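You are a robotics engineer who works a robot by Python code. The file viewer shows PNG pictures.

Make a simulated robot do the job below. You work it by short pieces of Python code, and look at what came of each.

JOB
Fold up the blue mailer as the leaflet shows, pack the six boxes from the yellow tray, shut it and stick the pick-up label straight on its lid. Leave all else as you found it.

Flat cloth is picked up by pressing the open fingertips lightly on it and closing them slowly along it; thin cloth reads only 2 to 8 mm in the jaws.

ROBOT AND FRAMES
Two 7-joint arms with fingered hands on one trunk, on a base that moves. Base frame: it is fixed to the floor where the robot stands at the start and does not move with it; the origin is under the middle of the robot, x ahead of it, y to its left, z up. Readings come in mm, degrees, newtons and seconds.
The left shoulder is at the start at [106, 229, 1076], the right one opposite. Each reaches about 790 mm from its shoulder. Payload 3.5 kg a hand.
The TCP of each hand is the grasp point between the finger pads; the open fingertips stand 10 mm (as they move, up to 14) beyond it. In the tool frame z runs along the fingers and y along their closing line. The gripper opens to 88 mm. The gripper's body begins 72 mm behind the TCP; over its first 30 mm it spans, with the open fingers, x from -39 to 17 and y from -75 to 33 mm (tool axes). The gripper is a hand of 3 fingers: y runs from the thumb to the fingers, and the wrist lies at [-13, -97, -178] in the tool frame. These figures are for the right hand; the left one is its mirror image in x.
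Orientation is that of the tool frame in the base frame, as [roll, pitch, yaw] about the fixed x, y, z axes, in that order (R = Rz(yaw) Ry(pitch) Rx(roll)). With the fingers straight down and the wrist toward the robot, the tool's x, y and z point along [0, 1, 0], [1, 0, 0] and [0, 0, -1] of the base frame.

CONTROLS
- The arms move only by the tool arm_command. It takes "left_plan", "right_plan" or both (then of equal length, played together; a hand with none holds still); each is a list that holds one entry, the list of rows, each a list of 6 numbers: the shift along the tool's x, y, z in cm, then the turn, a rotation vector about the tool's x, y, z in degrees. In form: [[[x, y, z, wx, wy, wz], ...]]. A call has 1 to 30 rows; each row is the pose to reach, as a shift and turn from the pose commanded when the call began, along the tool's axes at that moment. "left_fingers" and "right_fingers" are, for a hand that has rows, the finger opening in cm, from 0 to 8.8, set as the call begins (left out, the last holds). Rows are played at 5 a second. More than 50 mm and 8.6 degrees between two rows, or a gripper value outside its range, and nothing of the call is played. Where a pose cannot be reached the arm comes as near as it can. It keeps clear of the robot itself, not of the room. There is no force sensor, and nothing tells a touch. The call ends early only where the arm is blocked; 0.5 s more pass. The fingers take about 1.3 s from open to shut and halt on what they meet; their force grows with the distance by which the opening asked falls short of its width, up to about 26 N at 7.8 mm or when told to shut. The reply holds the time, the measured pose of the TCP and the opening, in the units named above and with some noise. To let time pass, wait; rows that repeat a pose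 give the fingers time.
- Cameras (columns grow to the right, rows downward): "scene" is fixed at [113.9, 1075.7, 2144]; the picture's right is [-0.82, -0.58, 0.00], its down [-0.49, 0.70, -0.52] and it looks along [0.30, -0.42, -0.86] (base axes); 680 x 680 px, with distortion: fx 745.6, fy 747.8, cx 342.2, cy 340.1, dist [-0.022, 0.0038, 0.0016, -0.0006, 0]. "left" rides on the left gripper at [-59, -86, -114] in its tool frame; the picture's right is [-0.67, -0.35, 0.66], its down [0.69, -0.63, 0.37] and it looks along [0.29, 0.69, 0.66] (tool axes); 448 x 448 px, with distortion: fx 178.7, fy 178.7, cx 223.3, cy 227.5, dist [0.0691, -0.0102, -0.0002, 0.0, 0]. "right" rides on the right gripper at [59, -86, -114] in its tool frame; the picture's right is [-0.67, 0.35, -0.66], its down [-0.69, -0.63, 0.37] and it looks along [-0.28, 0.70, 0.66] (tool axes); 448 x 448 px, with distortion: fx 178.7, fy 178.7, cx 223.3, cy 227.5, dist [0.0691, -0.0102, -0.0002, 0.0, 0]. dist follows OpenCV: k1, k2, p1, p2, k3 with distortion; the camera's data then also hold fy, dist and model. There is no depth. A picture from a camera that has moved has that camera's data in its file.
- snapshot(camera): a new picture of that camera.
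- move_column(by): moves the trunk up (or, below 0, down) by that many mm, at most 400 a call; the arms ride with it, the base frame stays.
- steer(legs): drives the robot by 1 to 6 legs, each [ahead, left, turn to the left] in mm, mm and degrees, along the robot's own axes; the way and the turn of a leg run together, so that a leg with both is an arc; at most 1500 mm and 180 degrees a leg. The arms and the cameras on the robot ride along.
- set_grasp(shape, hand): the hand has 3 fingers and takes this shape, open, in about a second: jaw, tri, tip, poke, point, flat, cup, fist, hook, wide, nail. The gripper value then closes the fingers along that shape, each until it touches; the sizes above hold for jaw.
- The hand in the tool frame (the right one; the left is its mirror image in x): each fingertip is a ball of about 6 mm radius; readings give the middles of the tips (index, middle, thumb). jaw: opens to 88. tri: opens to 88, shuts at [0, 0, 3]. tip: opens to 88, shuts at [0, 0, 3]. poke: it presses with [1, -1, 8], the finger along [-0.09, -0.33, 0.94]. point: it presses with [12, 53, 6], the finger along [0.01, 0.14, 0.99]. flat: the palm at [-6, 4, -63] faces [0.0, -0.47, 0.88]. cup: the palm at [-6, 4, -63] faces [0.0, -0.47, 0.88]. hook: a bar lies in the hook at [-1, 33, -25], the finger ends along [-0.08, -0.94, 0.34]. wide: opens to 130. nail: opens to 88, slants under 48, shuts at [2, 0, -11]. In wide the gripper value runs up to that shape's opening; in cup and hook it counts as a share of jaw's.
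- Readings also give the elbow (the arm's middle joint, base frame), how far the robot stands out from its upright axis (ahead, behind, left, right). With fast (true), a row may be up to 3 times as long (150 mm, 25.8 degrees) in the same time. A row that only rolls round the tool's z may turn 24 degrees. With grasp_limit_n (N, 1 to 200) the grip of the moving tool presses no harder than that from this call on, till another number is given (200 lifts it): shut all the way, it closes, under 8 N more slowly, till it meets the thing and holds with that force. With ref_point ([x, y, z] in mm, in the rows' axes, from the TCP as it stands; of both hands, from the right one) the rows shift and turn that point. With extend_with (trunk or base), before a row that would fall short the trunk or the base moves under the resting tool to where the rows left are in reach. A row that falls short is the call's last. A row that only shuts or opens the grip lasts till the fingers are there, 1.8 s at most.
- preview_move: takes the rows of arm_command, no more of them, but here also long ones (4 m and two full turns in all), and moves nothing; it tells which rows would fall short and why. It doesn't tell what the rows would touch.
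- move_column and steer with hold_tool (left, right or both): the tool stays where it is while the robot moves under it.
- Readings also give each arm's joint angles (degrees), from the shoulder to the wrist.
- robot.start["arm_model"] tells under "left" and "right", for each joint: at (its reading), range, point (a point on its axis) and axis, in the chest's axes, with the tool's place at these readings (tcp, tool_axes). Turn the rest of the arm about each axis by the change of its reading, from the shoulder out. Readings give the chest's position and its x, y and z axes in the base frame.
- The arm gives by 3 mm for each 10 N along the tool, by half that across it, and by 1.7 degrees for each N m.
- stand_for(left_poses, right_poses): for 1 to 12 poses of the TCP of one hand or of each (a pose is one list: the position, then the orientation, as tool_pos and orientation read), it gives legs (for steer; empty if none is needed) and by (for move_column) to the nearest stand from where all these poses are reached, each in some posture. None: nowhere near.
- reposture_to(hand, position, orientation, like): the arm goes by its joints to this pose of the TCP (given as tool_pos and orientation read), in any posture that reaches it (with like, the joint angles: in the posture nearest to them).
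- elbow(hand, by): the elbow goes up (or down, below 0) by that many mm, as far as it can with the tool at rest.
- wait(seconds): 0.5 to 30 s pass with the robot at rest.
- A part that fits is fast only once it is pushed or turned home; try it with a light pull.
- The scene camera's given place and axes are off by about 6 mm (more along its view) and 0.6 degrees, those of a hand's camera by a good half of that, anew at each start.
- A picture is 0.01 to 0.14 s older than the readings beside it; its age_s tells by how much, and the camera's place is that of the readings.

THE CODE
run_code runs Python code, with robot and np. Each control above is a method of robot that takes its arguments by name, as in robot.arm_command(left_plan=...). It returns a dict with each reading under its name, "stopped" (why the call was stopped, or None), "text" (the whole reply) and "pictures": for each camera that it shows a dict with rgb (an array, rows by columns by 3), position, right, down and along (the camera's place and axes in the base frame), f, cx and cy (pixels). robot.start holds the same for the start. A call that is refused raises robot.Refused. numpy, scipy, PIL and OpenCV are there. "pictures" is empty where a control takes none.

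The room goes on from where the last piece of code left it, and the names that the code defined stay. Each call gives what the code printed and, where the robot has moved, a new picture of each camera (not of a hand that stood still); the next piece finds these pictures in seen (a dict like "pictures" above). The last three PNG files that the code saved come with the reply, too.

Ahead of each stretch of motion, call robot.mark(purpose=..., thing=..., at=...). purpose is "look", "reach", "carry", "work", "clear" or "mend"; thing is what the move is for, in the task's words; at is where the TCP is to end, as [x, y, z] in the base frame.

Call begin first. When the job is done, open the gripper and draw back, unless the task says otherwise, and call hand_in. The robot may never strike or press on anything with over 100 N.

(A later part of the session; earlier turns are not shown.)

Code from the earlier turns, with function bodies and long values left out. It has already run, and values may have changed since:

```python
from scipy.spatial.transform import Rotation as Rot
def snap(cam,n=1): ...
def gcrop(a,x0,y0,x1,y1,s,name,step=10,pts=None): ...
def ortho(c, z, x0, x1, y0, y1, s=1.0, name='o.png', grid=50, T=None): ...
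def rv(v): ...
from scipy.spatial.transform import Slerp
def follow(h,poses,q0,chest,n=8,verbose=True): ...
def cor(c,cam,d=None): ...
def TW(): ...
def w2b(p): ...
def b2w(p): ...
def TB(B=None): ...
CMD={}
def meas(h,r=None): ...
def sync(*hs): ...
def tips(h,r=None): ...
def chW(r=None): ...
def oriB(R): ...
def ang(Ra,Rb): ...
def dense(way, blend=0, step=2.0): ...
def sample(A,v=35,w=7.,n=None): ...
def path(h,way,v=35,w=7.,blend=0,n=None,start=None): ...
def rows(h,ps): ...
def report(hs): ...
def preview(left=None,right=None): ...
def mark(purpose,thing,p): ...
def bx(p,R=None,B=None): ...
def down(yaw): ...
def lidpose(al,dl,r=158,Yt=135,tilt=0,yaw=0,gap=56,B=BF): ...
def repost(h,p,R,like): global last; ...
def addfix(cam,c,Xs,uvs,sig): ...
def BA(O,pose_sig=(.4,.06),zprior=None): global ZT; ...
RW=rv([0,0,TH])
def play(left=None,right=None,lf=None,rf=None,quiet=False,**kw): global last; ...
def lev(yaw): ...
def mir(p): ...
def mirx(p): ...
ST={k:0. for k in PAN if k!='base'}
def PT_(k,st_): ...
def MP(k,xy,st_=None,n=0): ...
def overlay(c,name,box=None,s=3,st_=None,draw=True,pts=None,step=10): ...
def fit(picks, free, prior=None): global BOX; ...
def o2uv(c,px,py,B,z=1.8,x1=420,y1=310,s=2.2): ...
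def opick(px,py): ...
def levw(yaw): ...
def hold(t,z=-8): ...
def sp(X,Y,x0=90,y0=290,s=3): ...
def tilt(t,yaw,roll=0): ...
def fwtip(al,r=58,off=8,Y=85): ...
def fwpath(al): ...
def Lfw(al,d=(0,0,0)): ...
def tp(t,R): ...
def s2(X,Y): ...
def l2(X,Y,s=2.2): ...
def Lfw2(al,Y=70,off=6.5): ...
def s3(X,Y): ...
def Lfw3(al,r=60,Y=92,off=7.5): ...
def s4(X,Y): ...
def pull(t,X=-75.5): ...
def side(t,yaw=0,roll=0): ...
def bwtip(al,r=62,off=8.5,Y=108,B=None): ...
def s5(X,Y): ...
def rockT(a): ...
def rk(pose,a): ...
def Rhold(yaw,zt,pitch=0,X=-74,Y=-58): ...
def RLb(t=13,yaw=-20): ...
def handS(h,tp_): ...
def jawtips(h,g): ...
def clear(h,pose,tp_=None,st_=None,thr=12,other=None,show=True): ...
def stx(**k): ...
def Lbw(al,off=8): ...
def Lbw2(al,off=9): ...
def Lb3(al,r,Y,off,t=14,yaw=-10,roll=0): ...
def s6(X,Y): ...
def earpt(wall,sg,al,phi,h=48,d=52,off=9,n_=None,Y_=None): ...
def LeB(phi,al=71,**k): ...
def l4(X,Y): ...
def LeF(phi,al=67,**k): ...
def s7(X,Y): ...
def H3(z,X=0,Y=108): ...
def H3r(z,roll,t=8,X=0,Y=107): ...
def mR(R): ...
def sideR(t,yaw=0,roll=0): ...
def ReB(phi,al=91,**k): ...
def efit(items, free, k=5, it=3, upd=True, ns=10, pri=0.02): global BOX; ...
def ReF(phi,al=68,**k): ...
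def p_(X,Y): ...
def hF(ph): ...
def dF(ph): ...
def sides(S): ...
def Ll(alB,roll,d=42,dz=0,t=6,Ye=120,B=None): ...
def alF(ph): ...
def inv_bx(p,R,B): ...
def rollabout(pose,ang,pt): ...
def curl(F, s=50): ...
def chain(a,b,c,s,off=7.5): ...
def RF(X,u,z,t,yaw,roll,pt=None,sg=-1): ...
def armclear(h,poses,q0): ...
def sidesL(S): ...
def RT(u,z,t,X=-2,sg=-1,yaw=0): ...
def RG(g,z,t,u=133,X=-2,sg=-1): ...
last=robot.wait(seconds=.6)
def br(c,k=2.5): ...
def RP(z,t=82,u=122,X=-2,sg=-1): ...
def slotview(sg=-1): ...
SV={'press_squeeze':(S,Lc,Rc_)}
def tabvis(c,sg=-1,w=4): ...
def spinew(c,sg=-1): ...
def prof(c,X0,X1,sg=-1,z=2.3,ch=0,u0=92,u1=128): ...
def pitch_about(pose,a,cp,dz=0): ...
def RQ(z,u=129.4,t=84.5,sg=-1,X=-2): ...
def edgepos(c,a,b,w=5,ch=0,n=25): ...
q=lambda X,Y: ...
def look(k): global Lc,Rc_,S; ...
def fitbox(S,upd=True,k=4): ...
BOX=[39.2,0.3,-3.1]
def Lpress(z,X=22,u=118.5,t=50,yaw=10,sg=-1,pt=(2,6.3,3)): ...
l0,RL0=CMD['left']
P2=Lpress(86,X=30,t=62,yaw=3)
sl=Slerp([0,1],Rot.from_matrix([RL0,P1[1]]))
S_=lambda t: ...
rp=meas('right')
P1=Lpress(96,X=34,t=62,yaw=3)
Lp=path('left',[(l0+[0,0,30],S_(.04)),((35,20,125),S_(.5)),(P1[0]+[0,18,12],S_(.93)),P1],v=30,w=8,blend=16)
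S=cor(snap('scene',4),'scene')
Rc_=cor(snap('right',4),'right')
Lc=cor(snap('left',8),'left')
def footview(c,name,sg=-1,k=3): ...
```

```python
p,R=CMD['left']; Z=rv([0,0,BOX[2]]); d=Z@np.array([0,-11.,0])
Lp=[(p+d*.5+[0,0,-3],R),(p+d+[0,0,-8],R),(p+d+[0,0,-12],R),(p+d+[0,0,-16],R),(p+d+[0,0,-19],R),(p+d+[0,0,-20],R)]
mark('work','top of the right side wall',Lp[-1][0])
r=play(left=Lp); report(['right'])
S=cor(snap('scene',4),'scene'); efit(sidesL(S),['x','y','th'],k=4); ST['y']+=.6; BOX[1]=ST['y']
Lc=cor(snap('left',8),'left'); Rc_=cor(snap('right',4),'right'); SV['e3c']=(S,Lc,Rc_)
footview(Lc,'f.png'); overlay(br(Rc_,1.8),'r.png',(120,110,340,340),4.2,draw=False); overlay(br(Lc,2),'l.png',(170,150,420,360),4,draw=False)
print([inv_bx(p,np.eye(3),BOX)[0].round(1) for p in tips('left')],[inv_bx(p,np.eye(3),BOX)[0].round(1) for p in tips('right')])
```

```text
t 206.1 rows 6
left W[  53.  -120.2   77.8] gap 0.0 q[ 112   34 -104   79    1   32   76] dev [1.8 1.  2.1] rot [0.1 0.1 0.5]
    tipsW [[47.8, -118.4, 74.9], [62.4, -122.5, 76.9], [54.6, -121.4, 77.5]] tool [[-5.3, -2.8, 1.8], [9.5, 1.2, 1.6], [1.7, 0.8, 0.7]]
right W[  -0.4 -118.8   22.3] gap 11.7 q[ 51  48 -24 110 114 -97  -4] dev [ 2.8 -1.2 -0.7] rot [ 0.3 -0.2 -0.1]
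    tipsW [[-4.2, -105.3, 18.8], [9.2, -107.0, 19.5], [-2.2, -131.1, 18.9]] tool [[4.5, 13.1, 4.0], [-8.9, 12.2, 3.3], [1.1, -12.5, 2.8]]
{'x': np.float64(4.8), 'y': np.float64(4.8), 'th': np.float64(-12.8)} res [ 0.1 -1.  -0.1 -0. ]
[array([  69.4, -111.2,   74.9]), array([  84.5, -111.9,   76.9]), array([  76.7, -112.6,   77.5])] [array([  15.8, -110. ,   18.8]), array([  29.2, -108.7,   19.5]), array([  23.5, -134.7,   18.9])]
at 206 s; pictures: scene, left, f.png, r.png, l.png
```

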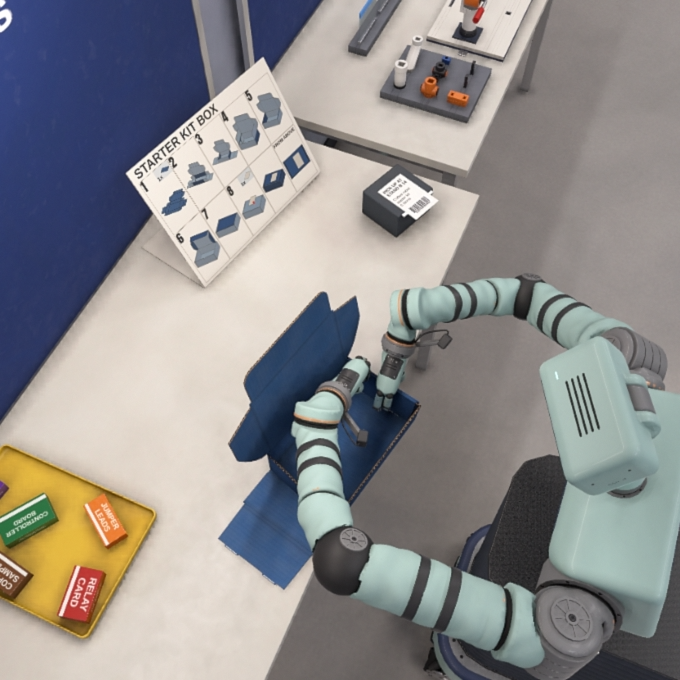

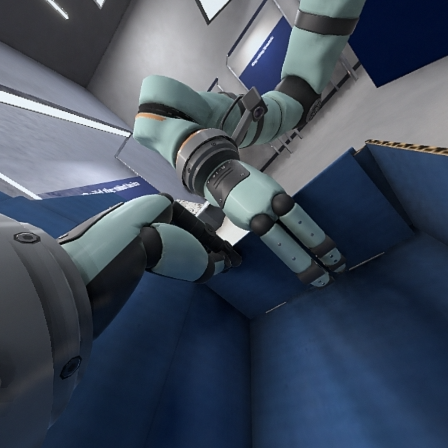

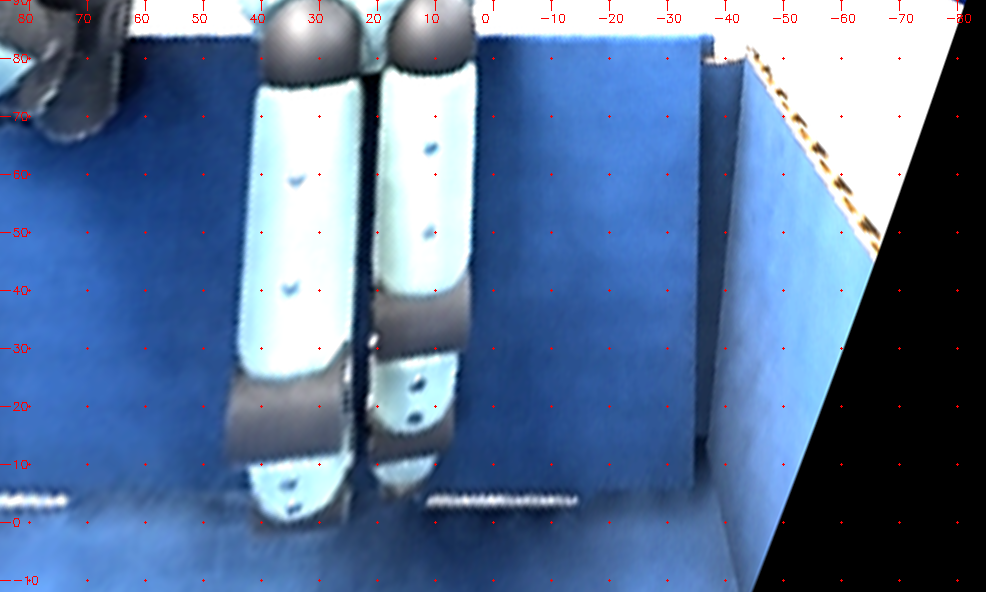

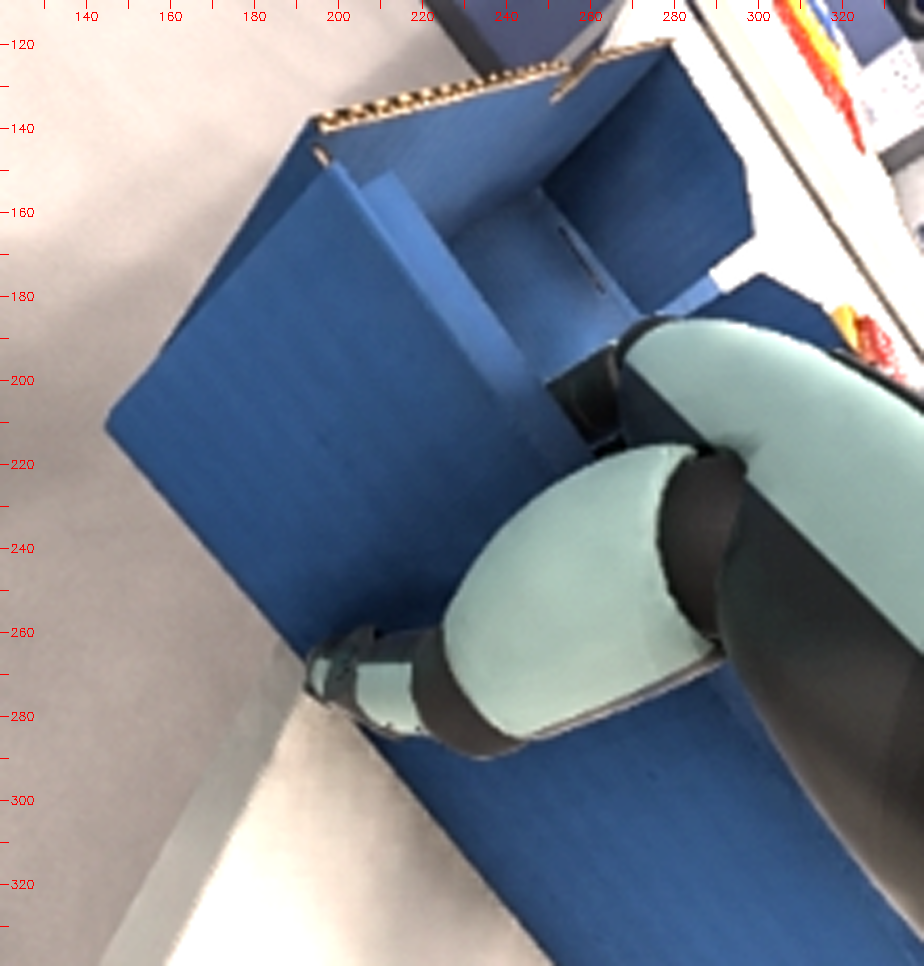

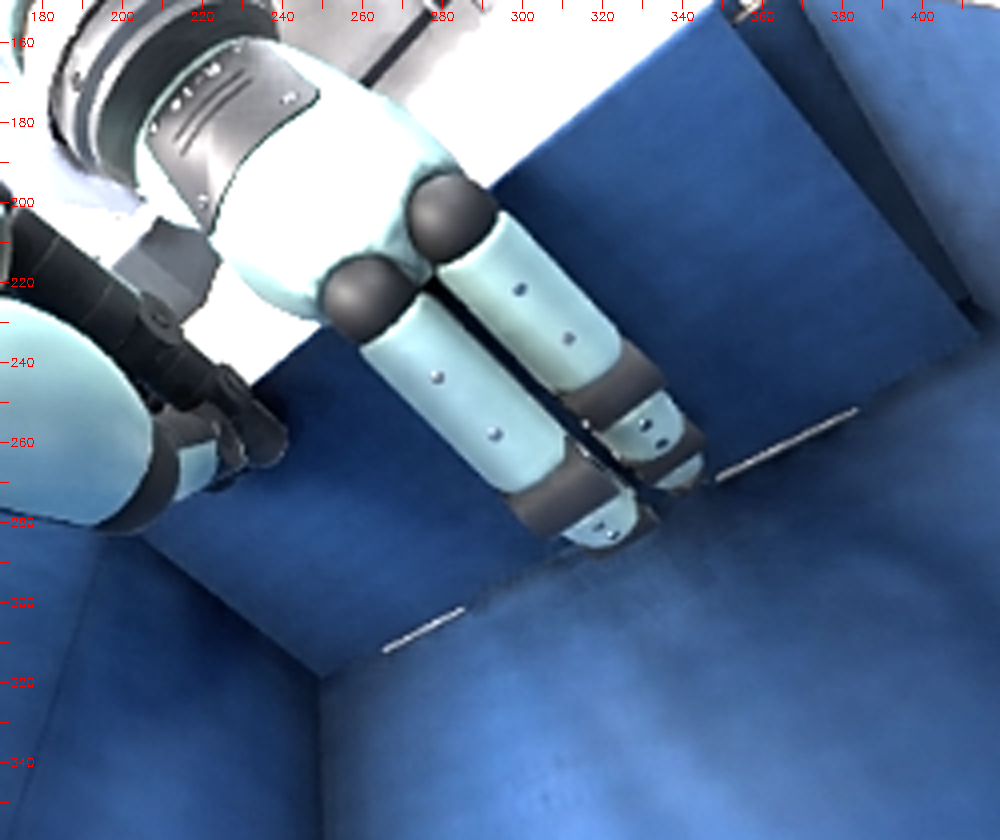

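```python
ST.update(x=47,y=-1,th=-13,front=83); BOX=[47,-1,-13]
efit(sidesL(S)[:3],['x','y','th'],k=6,upd=False)
pL=lambda X,Y:sp(X,Y,170,150,4); pR=lambda X,Y:sp(X,Y,120,110,4.2)
overlay(S,'s.png',(200,280,480,610),3); overlay(br(Lc,2),'l.png',(170,130,448,380),3.5); overlay(br(Rc_,1.8),'r.png',(120,110,340,340),4.2)
```

```text
{'x': np.float64(46.2), 'y': np.float64(-5.8), 'th': np.float64(-12.2)} res [-0. -0.  0.]
at 206 s; pictures: s.png, l.png, r.png
```

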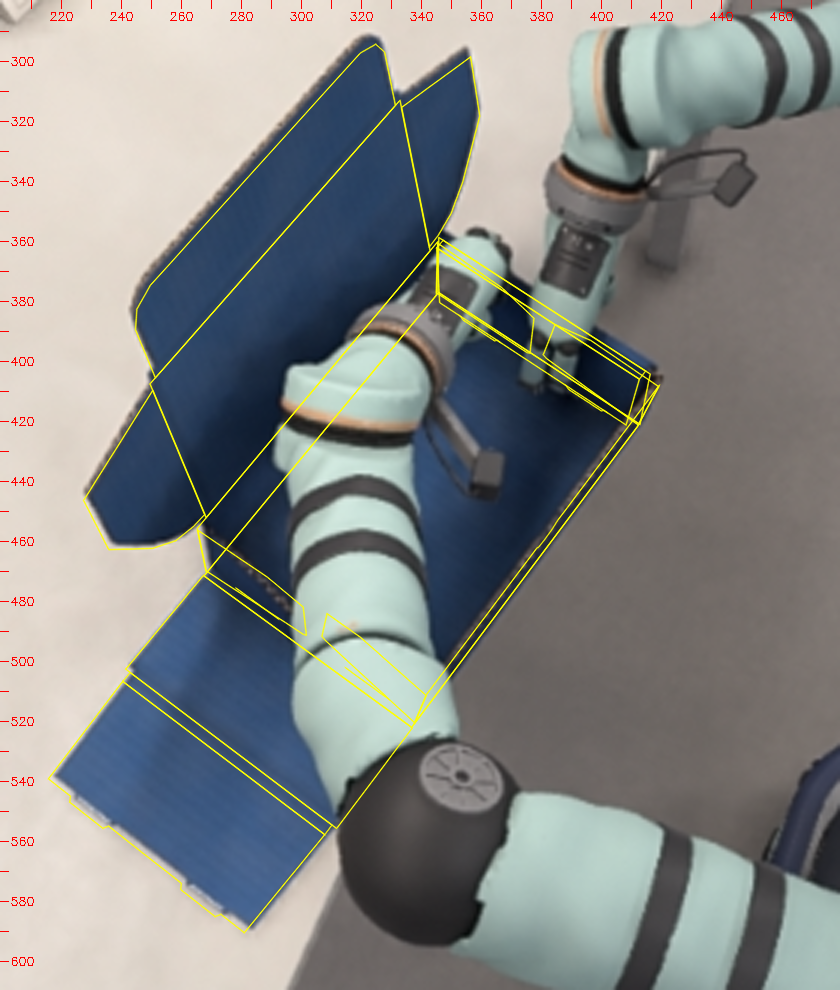

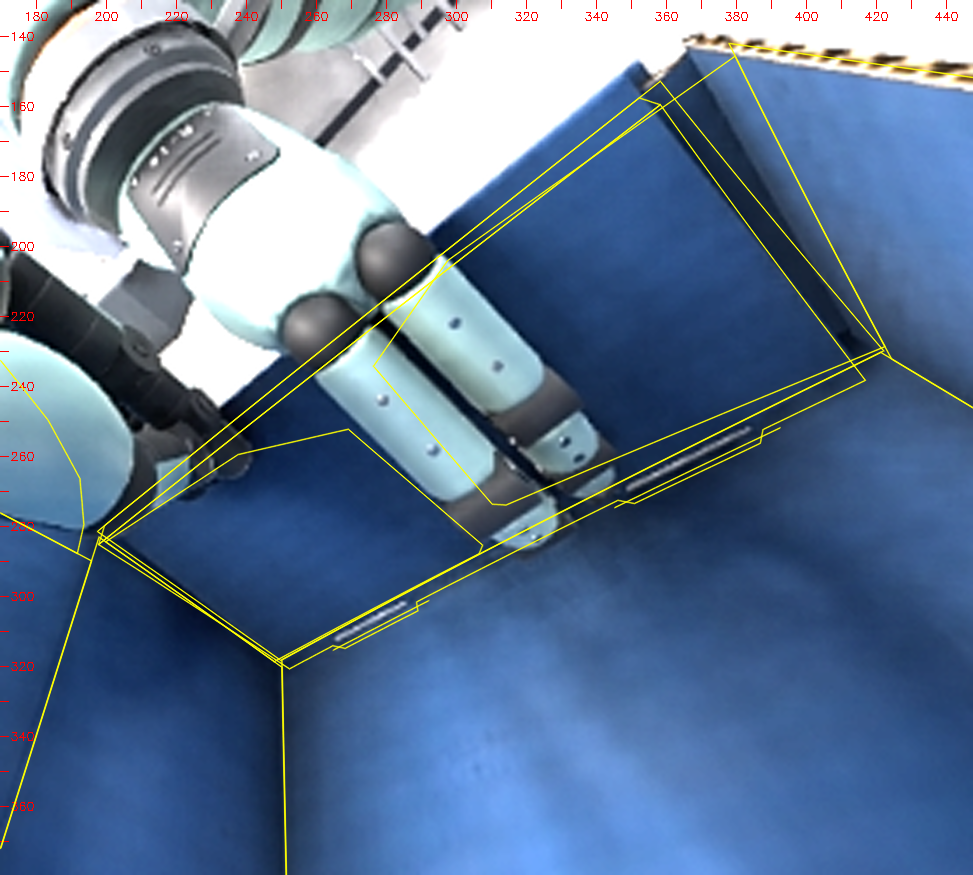

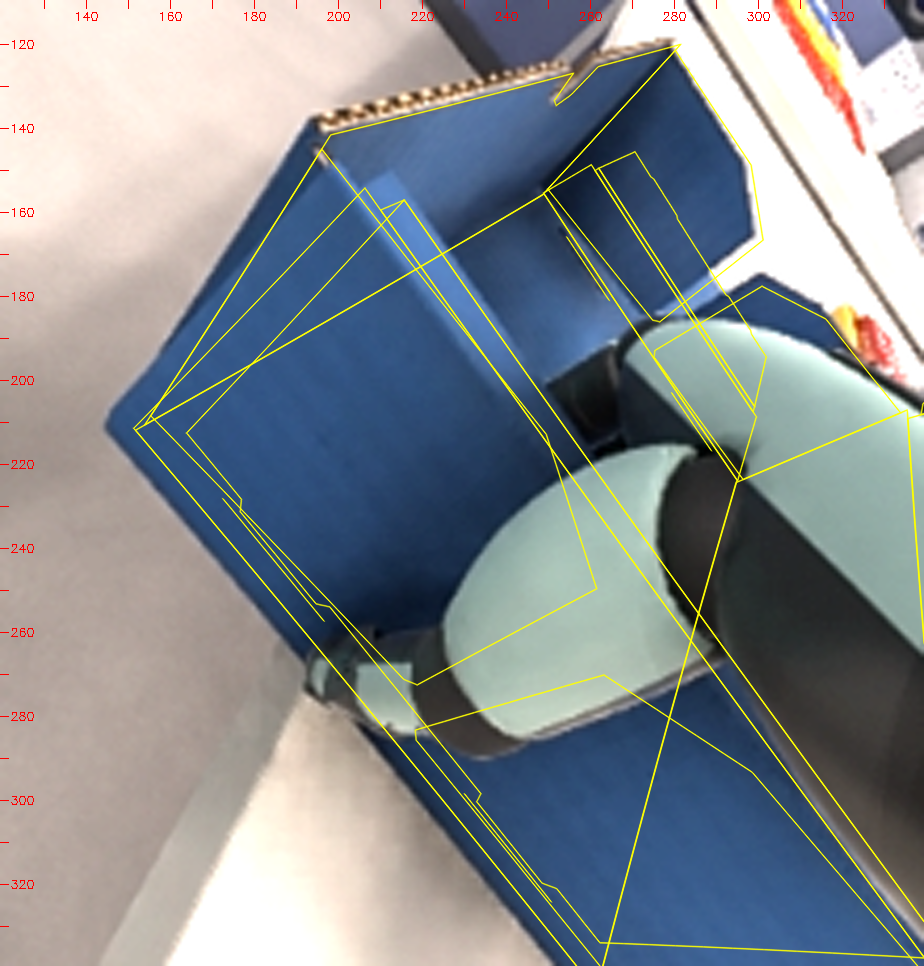

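```python
ST.update(x=46.2,y=-5.5,th=-12.2)
its=sidesL(S)[:4]+[(Rc_,'oR',(-75,-124),(-35,-124),-1.5),(Rc_,'oR',(0,-124),(30,-124),-1.5),(Rc_,'oR',(-82,-130),(-82,-142),-1.5),(Lc,'oR',(-70,-201.5),(-45,-201.5),-1.2),(Lc,'oR',(12,-201.5),(20,-201.5),-1.2)]
efit(its,['x','y','th','oR'],k=4)
overlay(br(Lc,2),'l.png',(170,130,448,380),3.5); overlay(br(Rc_,1.8),'r.png',(120,110,340,340),4.2)
print([inv_bx(p,np.eye(3),BOX)[0].round(1) for p in tips('left')],[inv_bx(p,np.eye(3),BOX)[0].round(1) for p in tips('right')])
```

```text
{'x': np.float64(43.1), 'y': np.float64(-3.1), 'th': np.float64(-13.2), 'oR': np.float64(84.9)} res [ 0.3 -0.5  0.4  0.9  0.1  0.8  0.  -0.2  0.3]
[array([  30.8, -111.1,   74.9]), array([  46. , -111.8,   76.9]), array([  38.2, -112.5,   77.5])] [array([ -22.7, -110.3,   18.8]), array([  -9.4, -108.9,   19.5]), array([ -14.9, -134.9,   18.9])]
at 206 s; pictures: l.png, r.png
```

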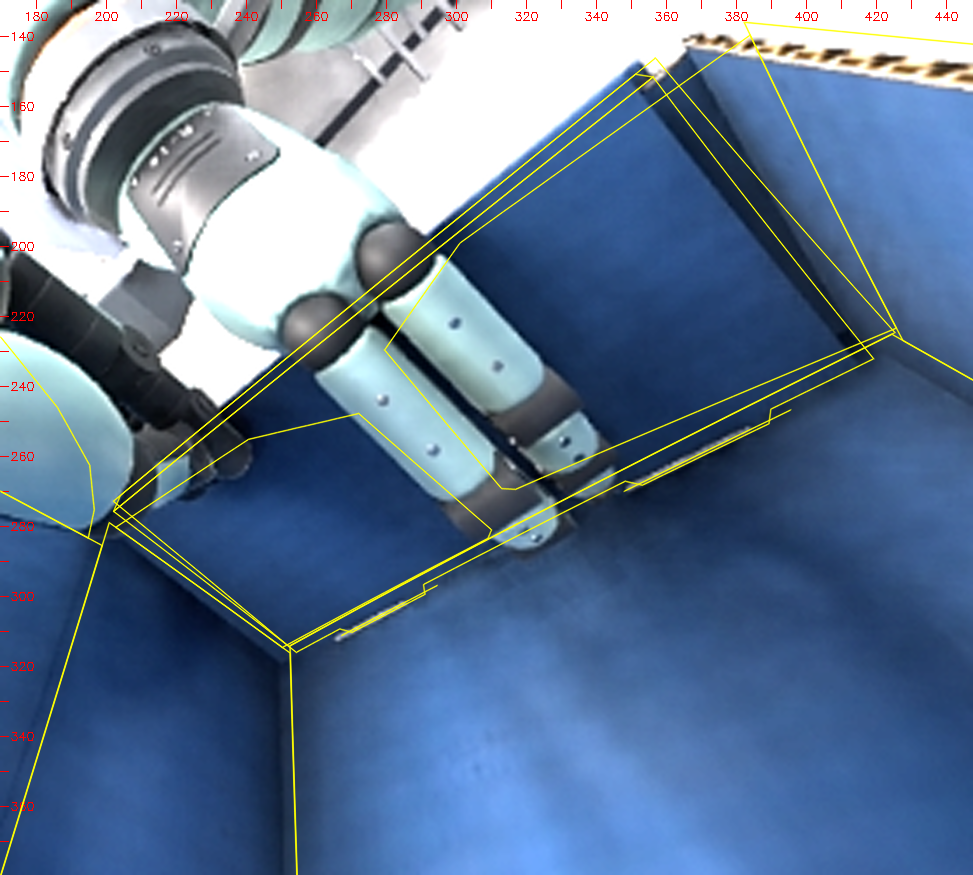

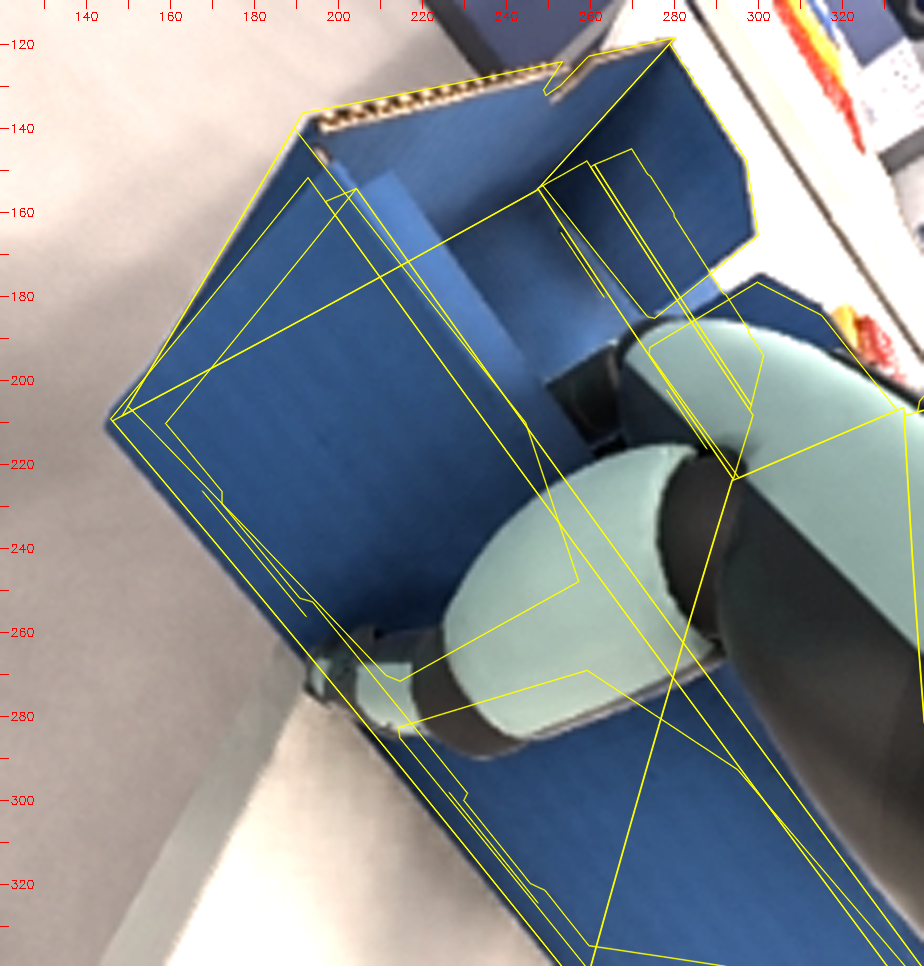

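```python
ST.update(x=43.5,y=-5,th=-13,oR=89); BOX=[43.5,-5,-13]
p,R=CMD['left']; Z=rv([0,0,BOX[2]]); d=Z@np.array([0,-11.5,0])
Lp=[(p+[0,0,9],R),(p+d*.3+[0,0,19],R),(p+d+[0,0,19],R),(p+d+[0,0,14],R),(p+d+[0,0,10],R),(p+d+[0,0,8],R)]
mark('mend','top of the right side wall',Lp[-1][0])
r=play(left=Lp); report(['right'])
S=cor(snap('scene',4),'scene'); Lc=cor(snap('left',8),'left'); Rc_=cor(snap('right',4),'right'); SV['e3d']=(S,Lc,Rc_)
footview(Lc,'f.png'); overlay(br(Rc_,1.8),'r.png',(120,110,340,340),4.2,draw=False); overlay(br(Lc,2.5),'l.png',(170,200,300,330),7,draw=False)
print([inv_bx(p,np.eye(3),BOX)[0].round(1) for p in tips('left')],[inv_bx(p,np.eye(3),BOX)[0].round(1) for p in tips('right')])
```

```text
t 207.8 rows 6
left W[  47.6 -131.3   88.7] gap 0.0 q[ 113   33 -103   79    2   32   77] dev [-1.1  1.2  5. ] rot [-0.1  0.   0.3]
    tipsW [[42.0, -129.6, 86.2], [57.8, -134.0, 85.8], [49.2, -132.4, 88.4]] tool [[-5.6, -2.4, 1.5], [10.4, 0.6, 3.6], [1.7, 0.8, 0.7]]
right W[  -2.4 -118.1   21.9] gap 11.7 q[ 51  48 -24 110 114 -97  -4] dev [ 0.8 -0.5 -1.1] rot [ 0.4 -0.2 -0.1]
    tipsW [[-6.2, -104.6, 18.4], [7.2, -106.3, 19.1], [-3.2, -130.7, 18.3]] tool [[4.5, 13.1, 4.0], [-8.9, 12.2, 3.3], [0.1, -12.8, 3.0]]
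[array([  26.6, -121.7,   86.2]), array([  43. , -122.5,   85.8]), array([  34.2, -122.8,   88.4])] [array([ -26. , -108.2,   18.4]), array([ -12.6, -106.9,   19.1]), array([ -17.2, -133. ,   18.3])]
at 215 s; pictures: scene, left, f.png, r.png, l.png
```

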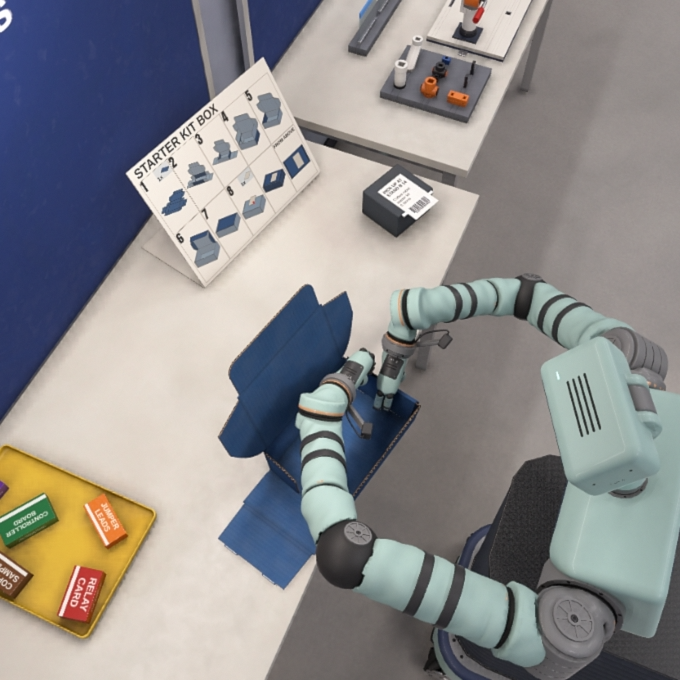

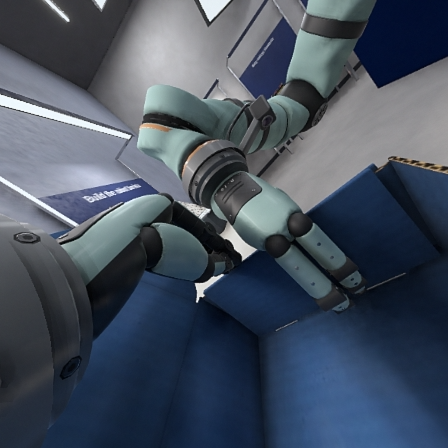

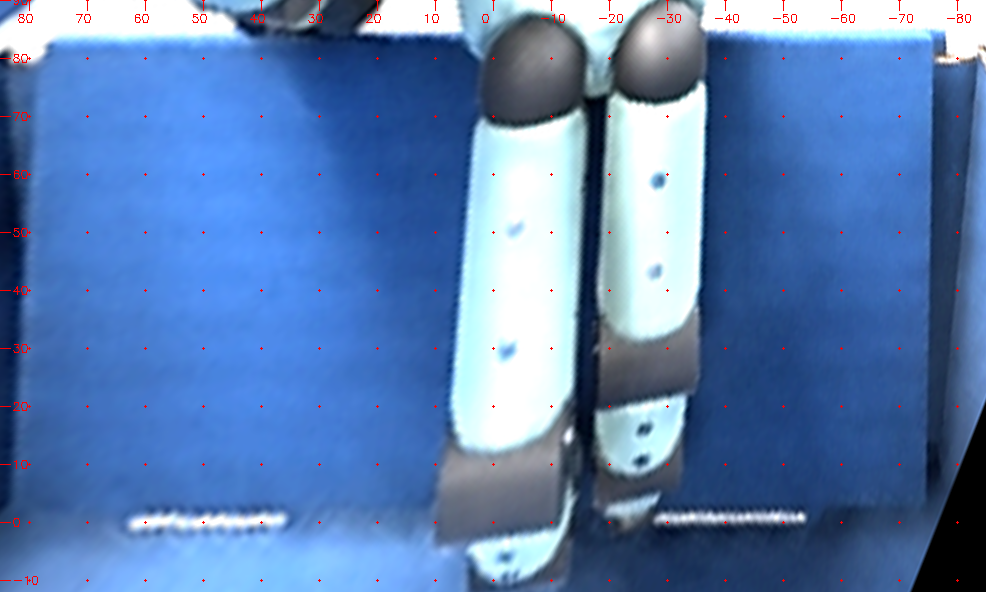

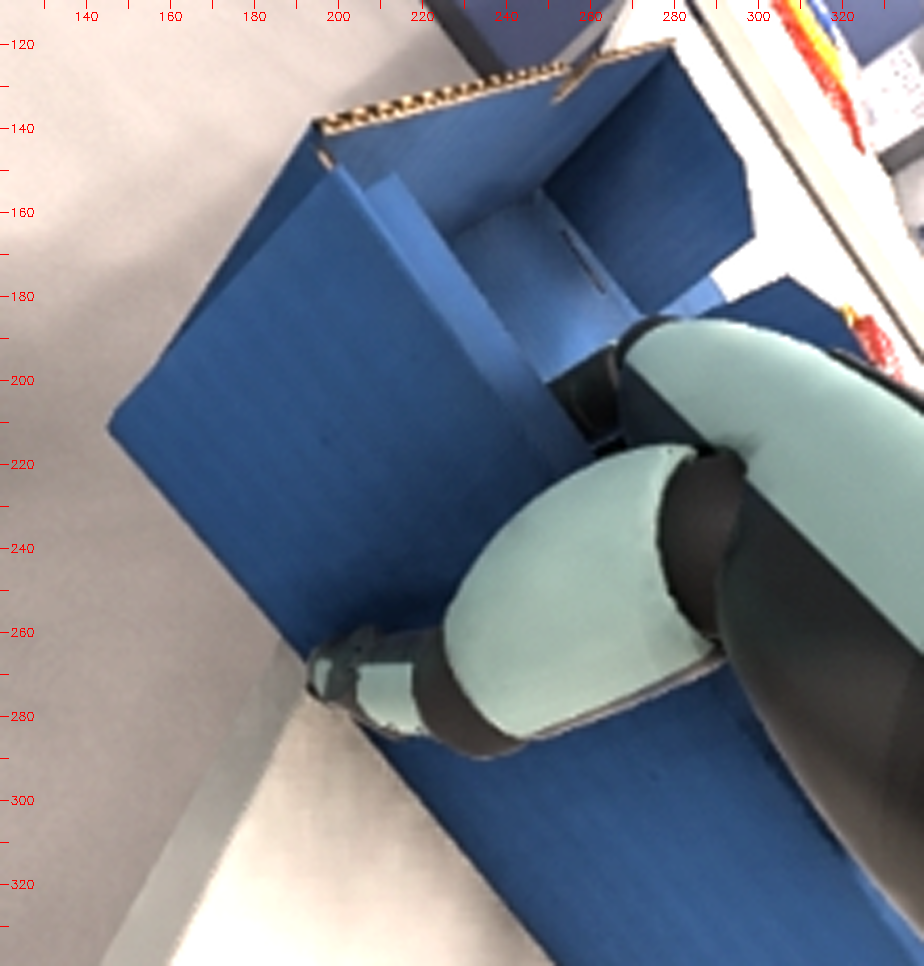

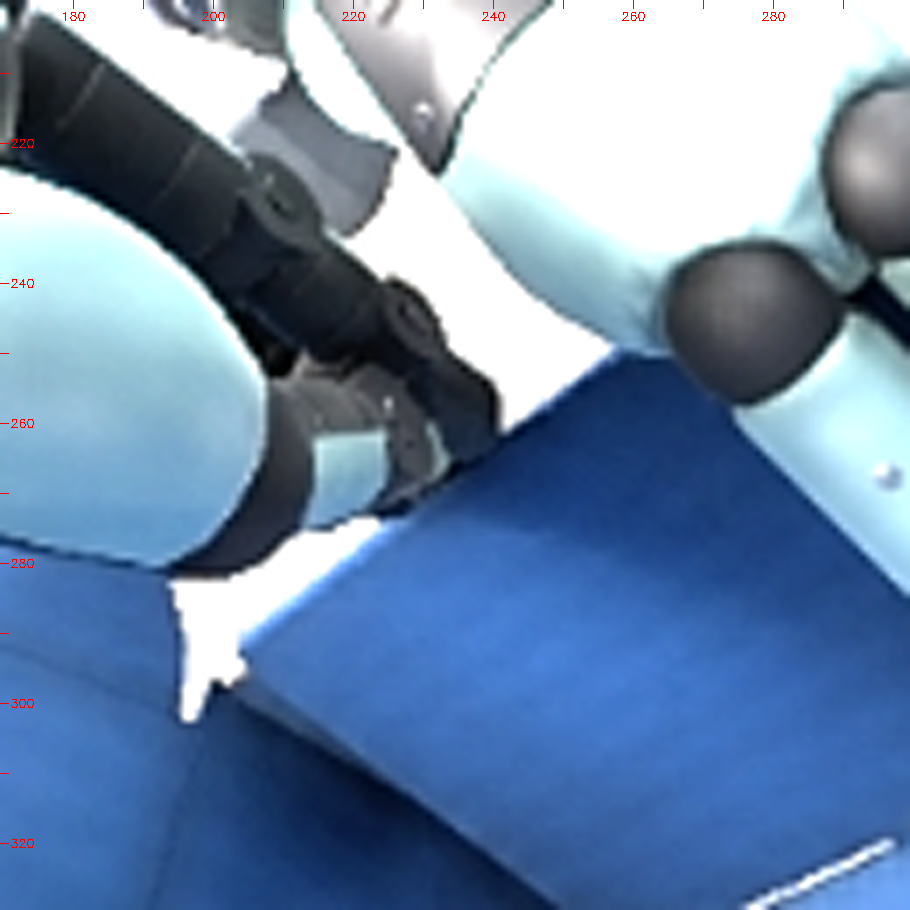

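```python
import inspect
from PIL import Image
Lc=snap('left',4); Rc=snap('right',4); S=snap('scene',4)
Image.fromarray(br(Lc,2)['rgb'].astype(np.uint8)).resize((1100,1100),Image.LANCZOS).save('L.png')
Image.fromarray(br(Rc,2)['rgb'].astype(np.uint8)).resize((1100,1100),Image.LANCZOS).save('R.png')
Image.fromarray(S['rgb'].astype(np.uint8)).resize((1200,1200),Image.LANCZOS).save('S.png')
report(['left','right'])
```

```text
left W[  47.6 -131.3   88.7] gap 0.0 q[ 113   33 -103   79    2   32   77] dev [-1.1  1.2  5. ] rot [-0.1  0.   0.3]
    tipsW [[42.0, -129.6, 86.2], [57.8, -134.0, 85.8], [49.2, -132.4, 88.4]] tool [[-5.6, -2.4, 1.5], [10.4, 0.6, 3.6], [1.7, 0.8, 0.7]]
right W[  -2.4 -118.1   21.9] gap 11.7 q[ 51  48 -24 110 114 -97  -4] dev [ 0.8 -0.5 -1.1] rot [ 0.4 -0.2 -0.1]
    tipsW [[-6.2, -104.6, 18.4], [7.2, -106.3, 19.1], [-3.2, -130.7, 18.3]] tool [[4.5, 13.1, 4.0], [-8.9, 12.2, 3.3], [0.1, -12.8, 3.0]]
at 221 s; pictures: L.png, R.png, S.png
```

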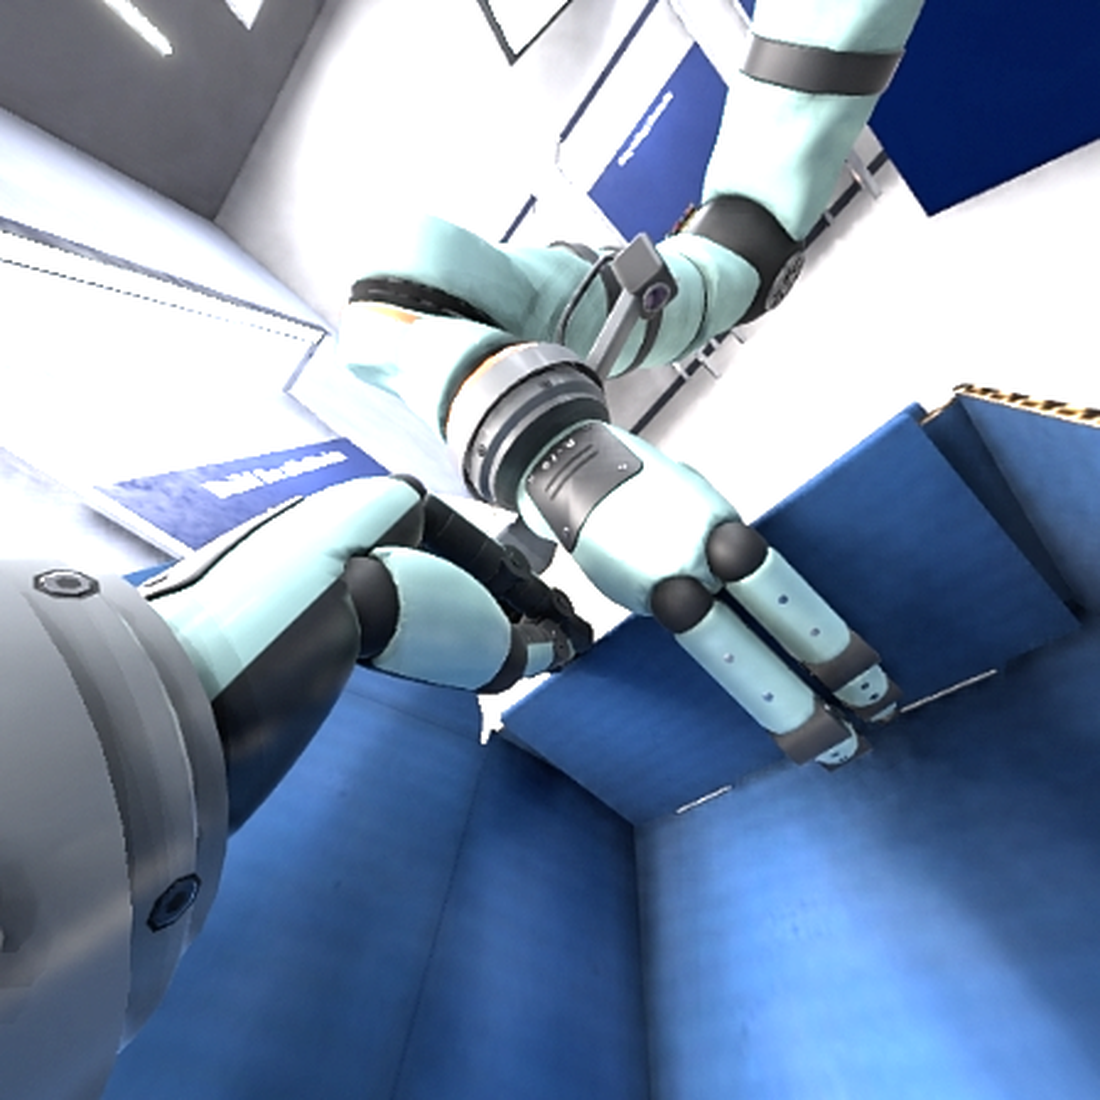

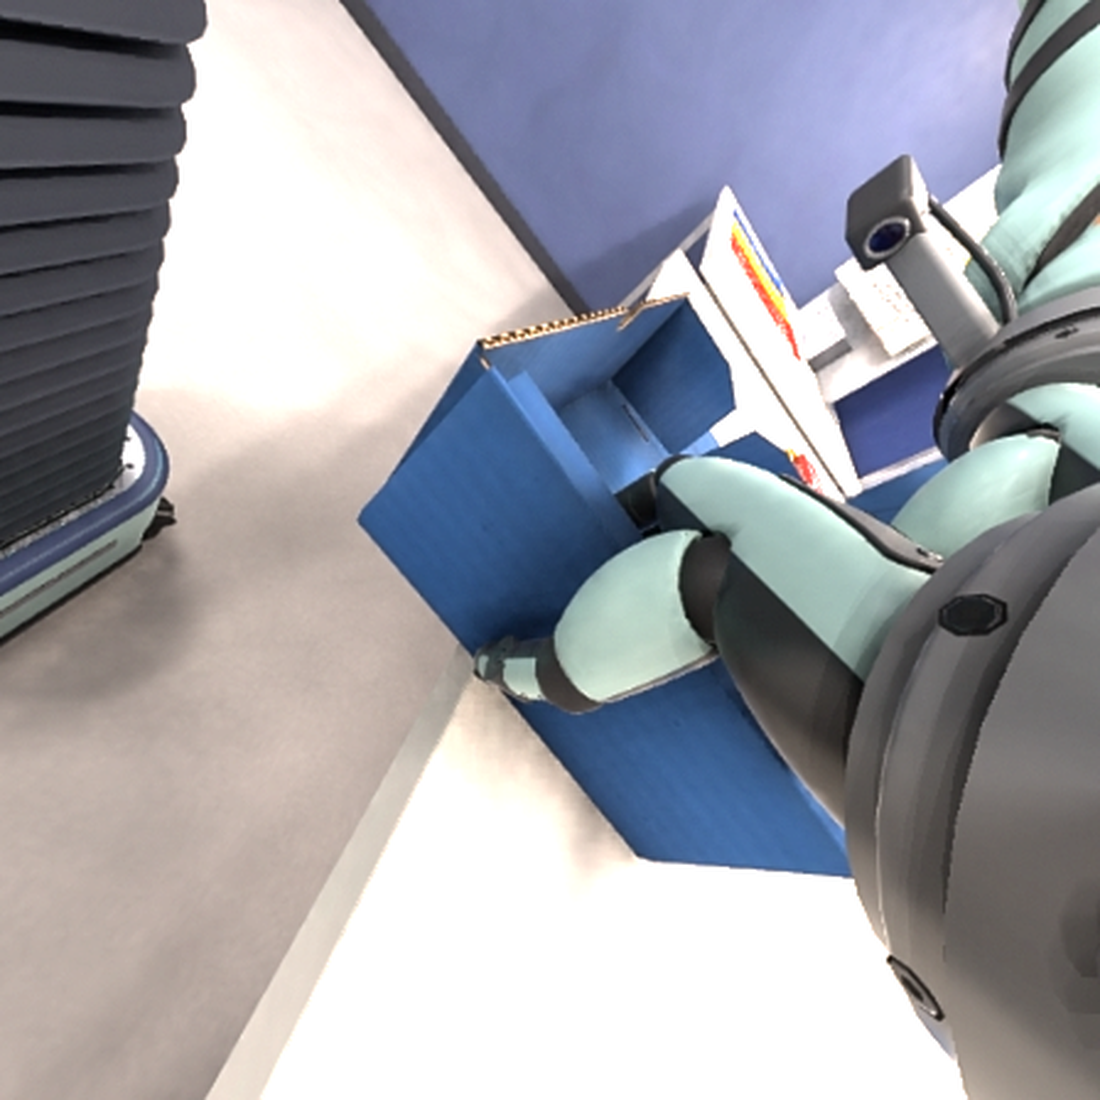

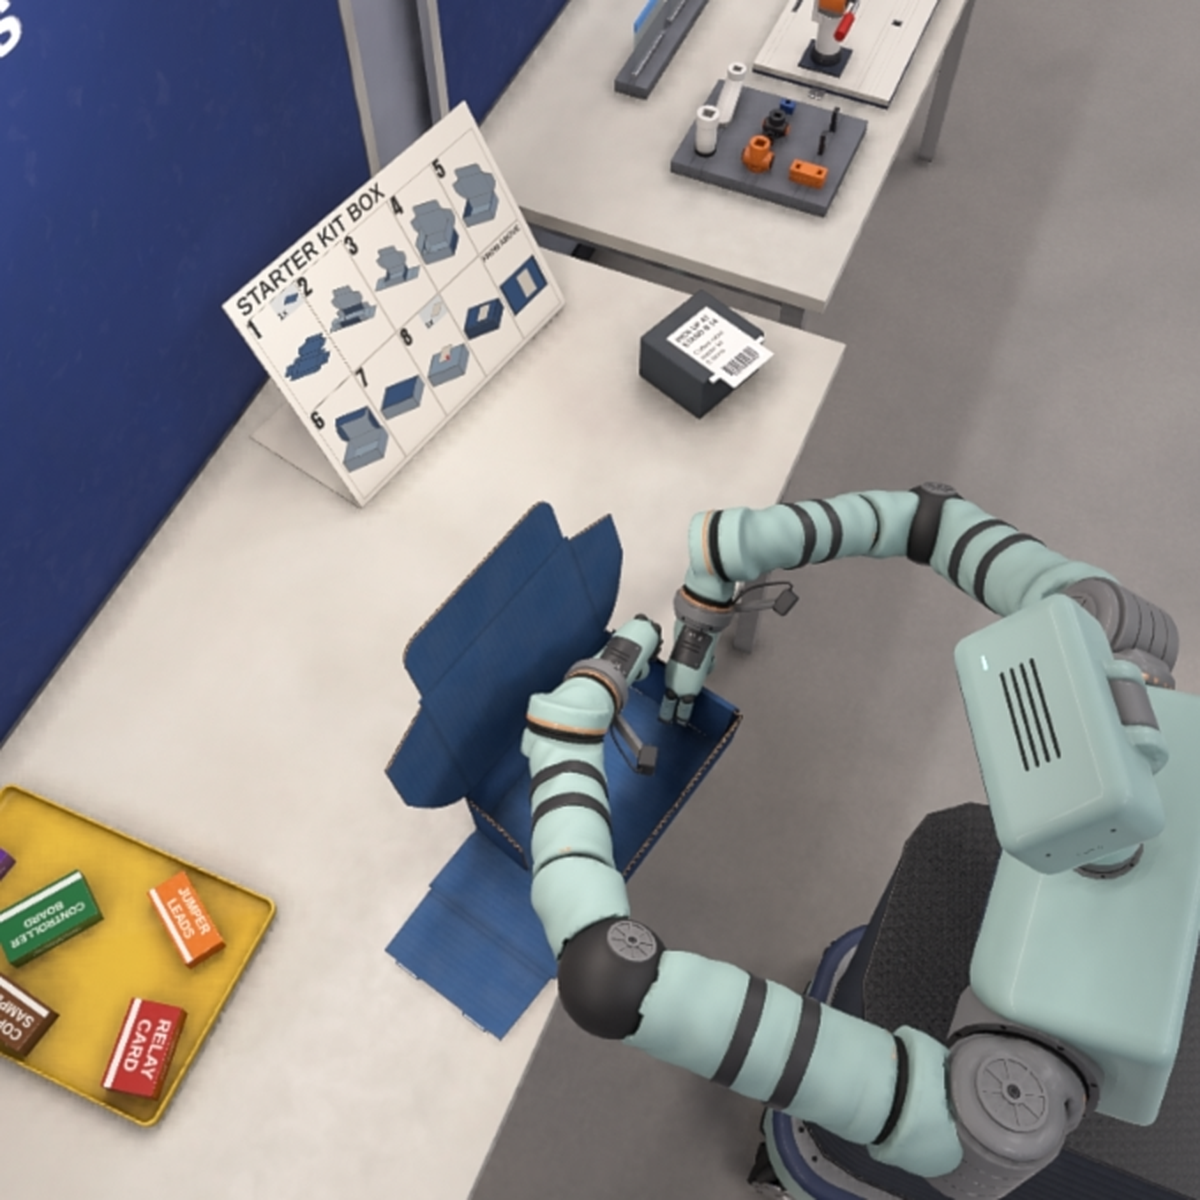

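```python
Lc=snap('left',12)
footview(Lc,'f.png',k=3)
gcrop(br(Lc,3.5)['rgb'],245,290,330,350,12,'a.png')
gcrop(br(Lc,4.5)['rgb'],350,235,448,310,11,'b.png')
print(inv_bx(b2w(Lc['position']),np.eye(3),BOX)[0])
```

```text
Traceback (most recent call last):
  File "code135", line 2, in <module>
    footview(Lc,'f.png',k=3)
    ~~~~~~~~^^^^^^^^^^^^^^^^
  File "code128", line 4, in footview
    return ortho(br(c,k),0,-12,90,-85,85,s=5.8,name=name,grid=10,T=T)
  File "code4", line 7, in ortho
    uv=proj(c,Pn); bad=((Pn-c['position'])@c['along'])<5; uv[bad]=-10
  File "code2", line 11, in proj
    X=np.array(X,float).reshape(-1,3); q=(X-c['position'])@Rc(c).T
                                                           ~~^^^
TypeError: 'dict' object is not callable
at 228 s; pictures: none, as the robot has not moved
```

```python
Rpic=Rc
def Rc(c): return np.array([c['right'],c['down'],c['along']])
footview(Lc,'f.png',k=3)
gcrop(br(Lc,3.5)['rgb'],245,290,330,350,12,'a.png')
gcrop(br(Lc,4.5)['rgb'],350,235,448,310,11,'b.png')
print(inv_bx(b2w(Lc['position']),np.eye(3),BOX)[0])
```

```text
[-47.39  -6.36 148.55]
at 228 s; pictures: f.png, a.png, b.png
```

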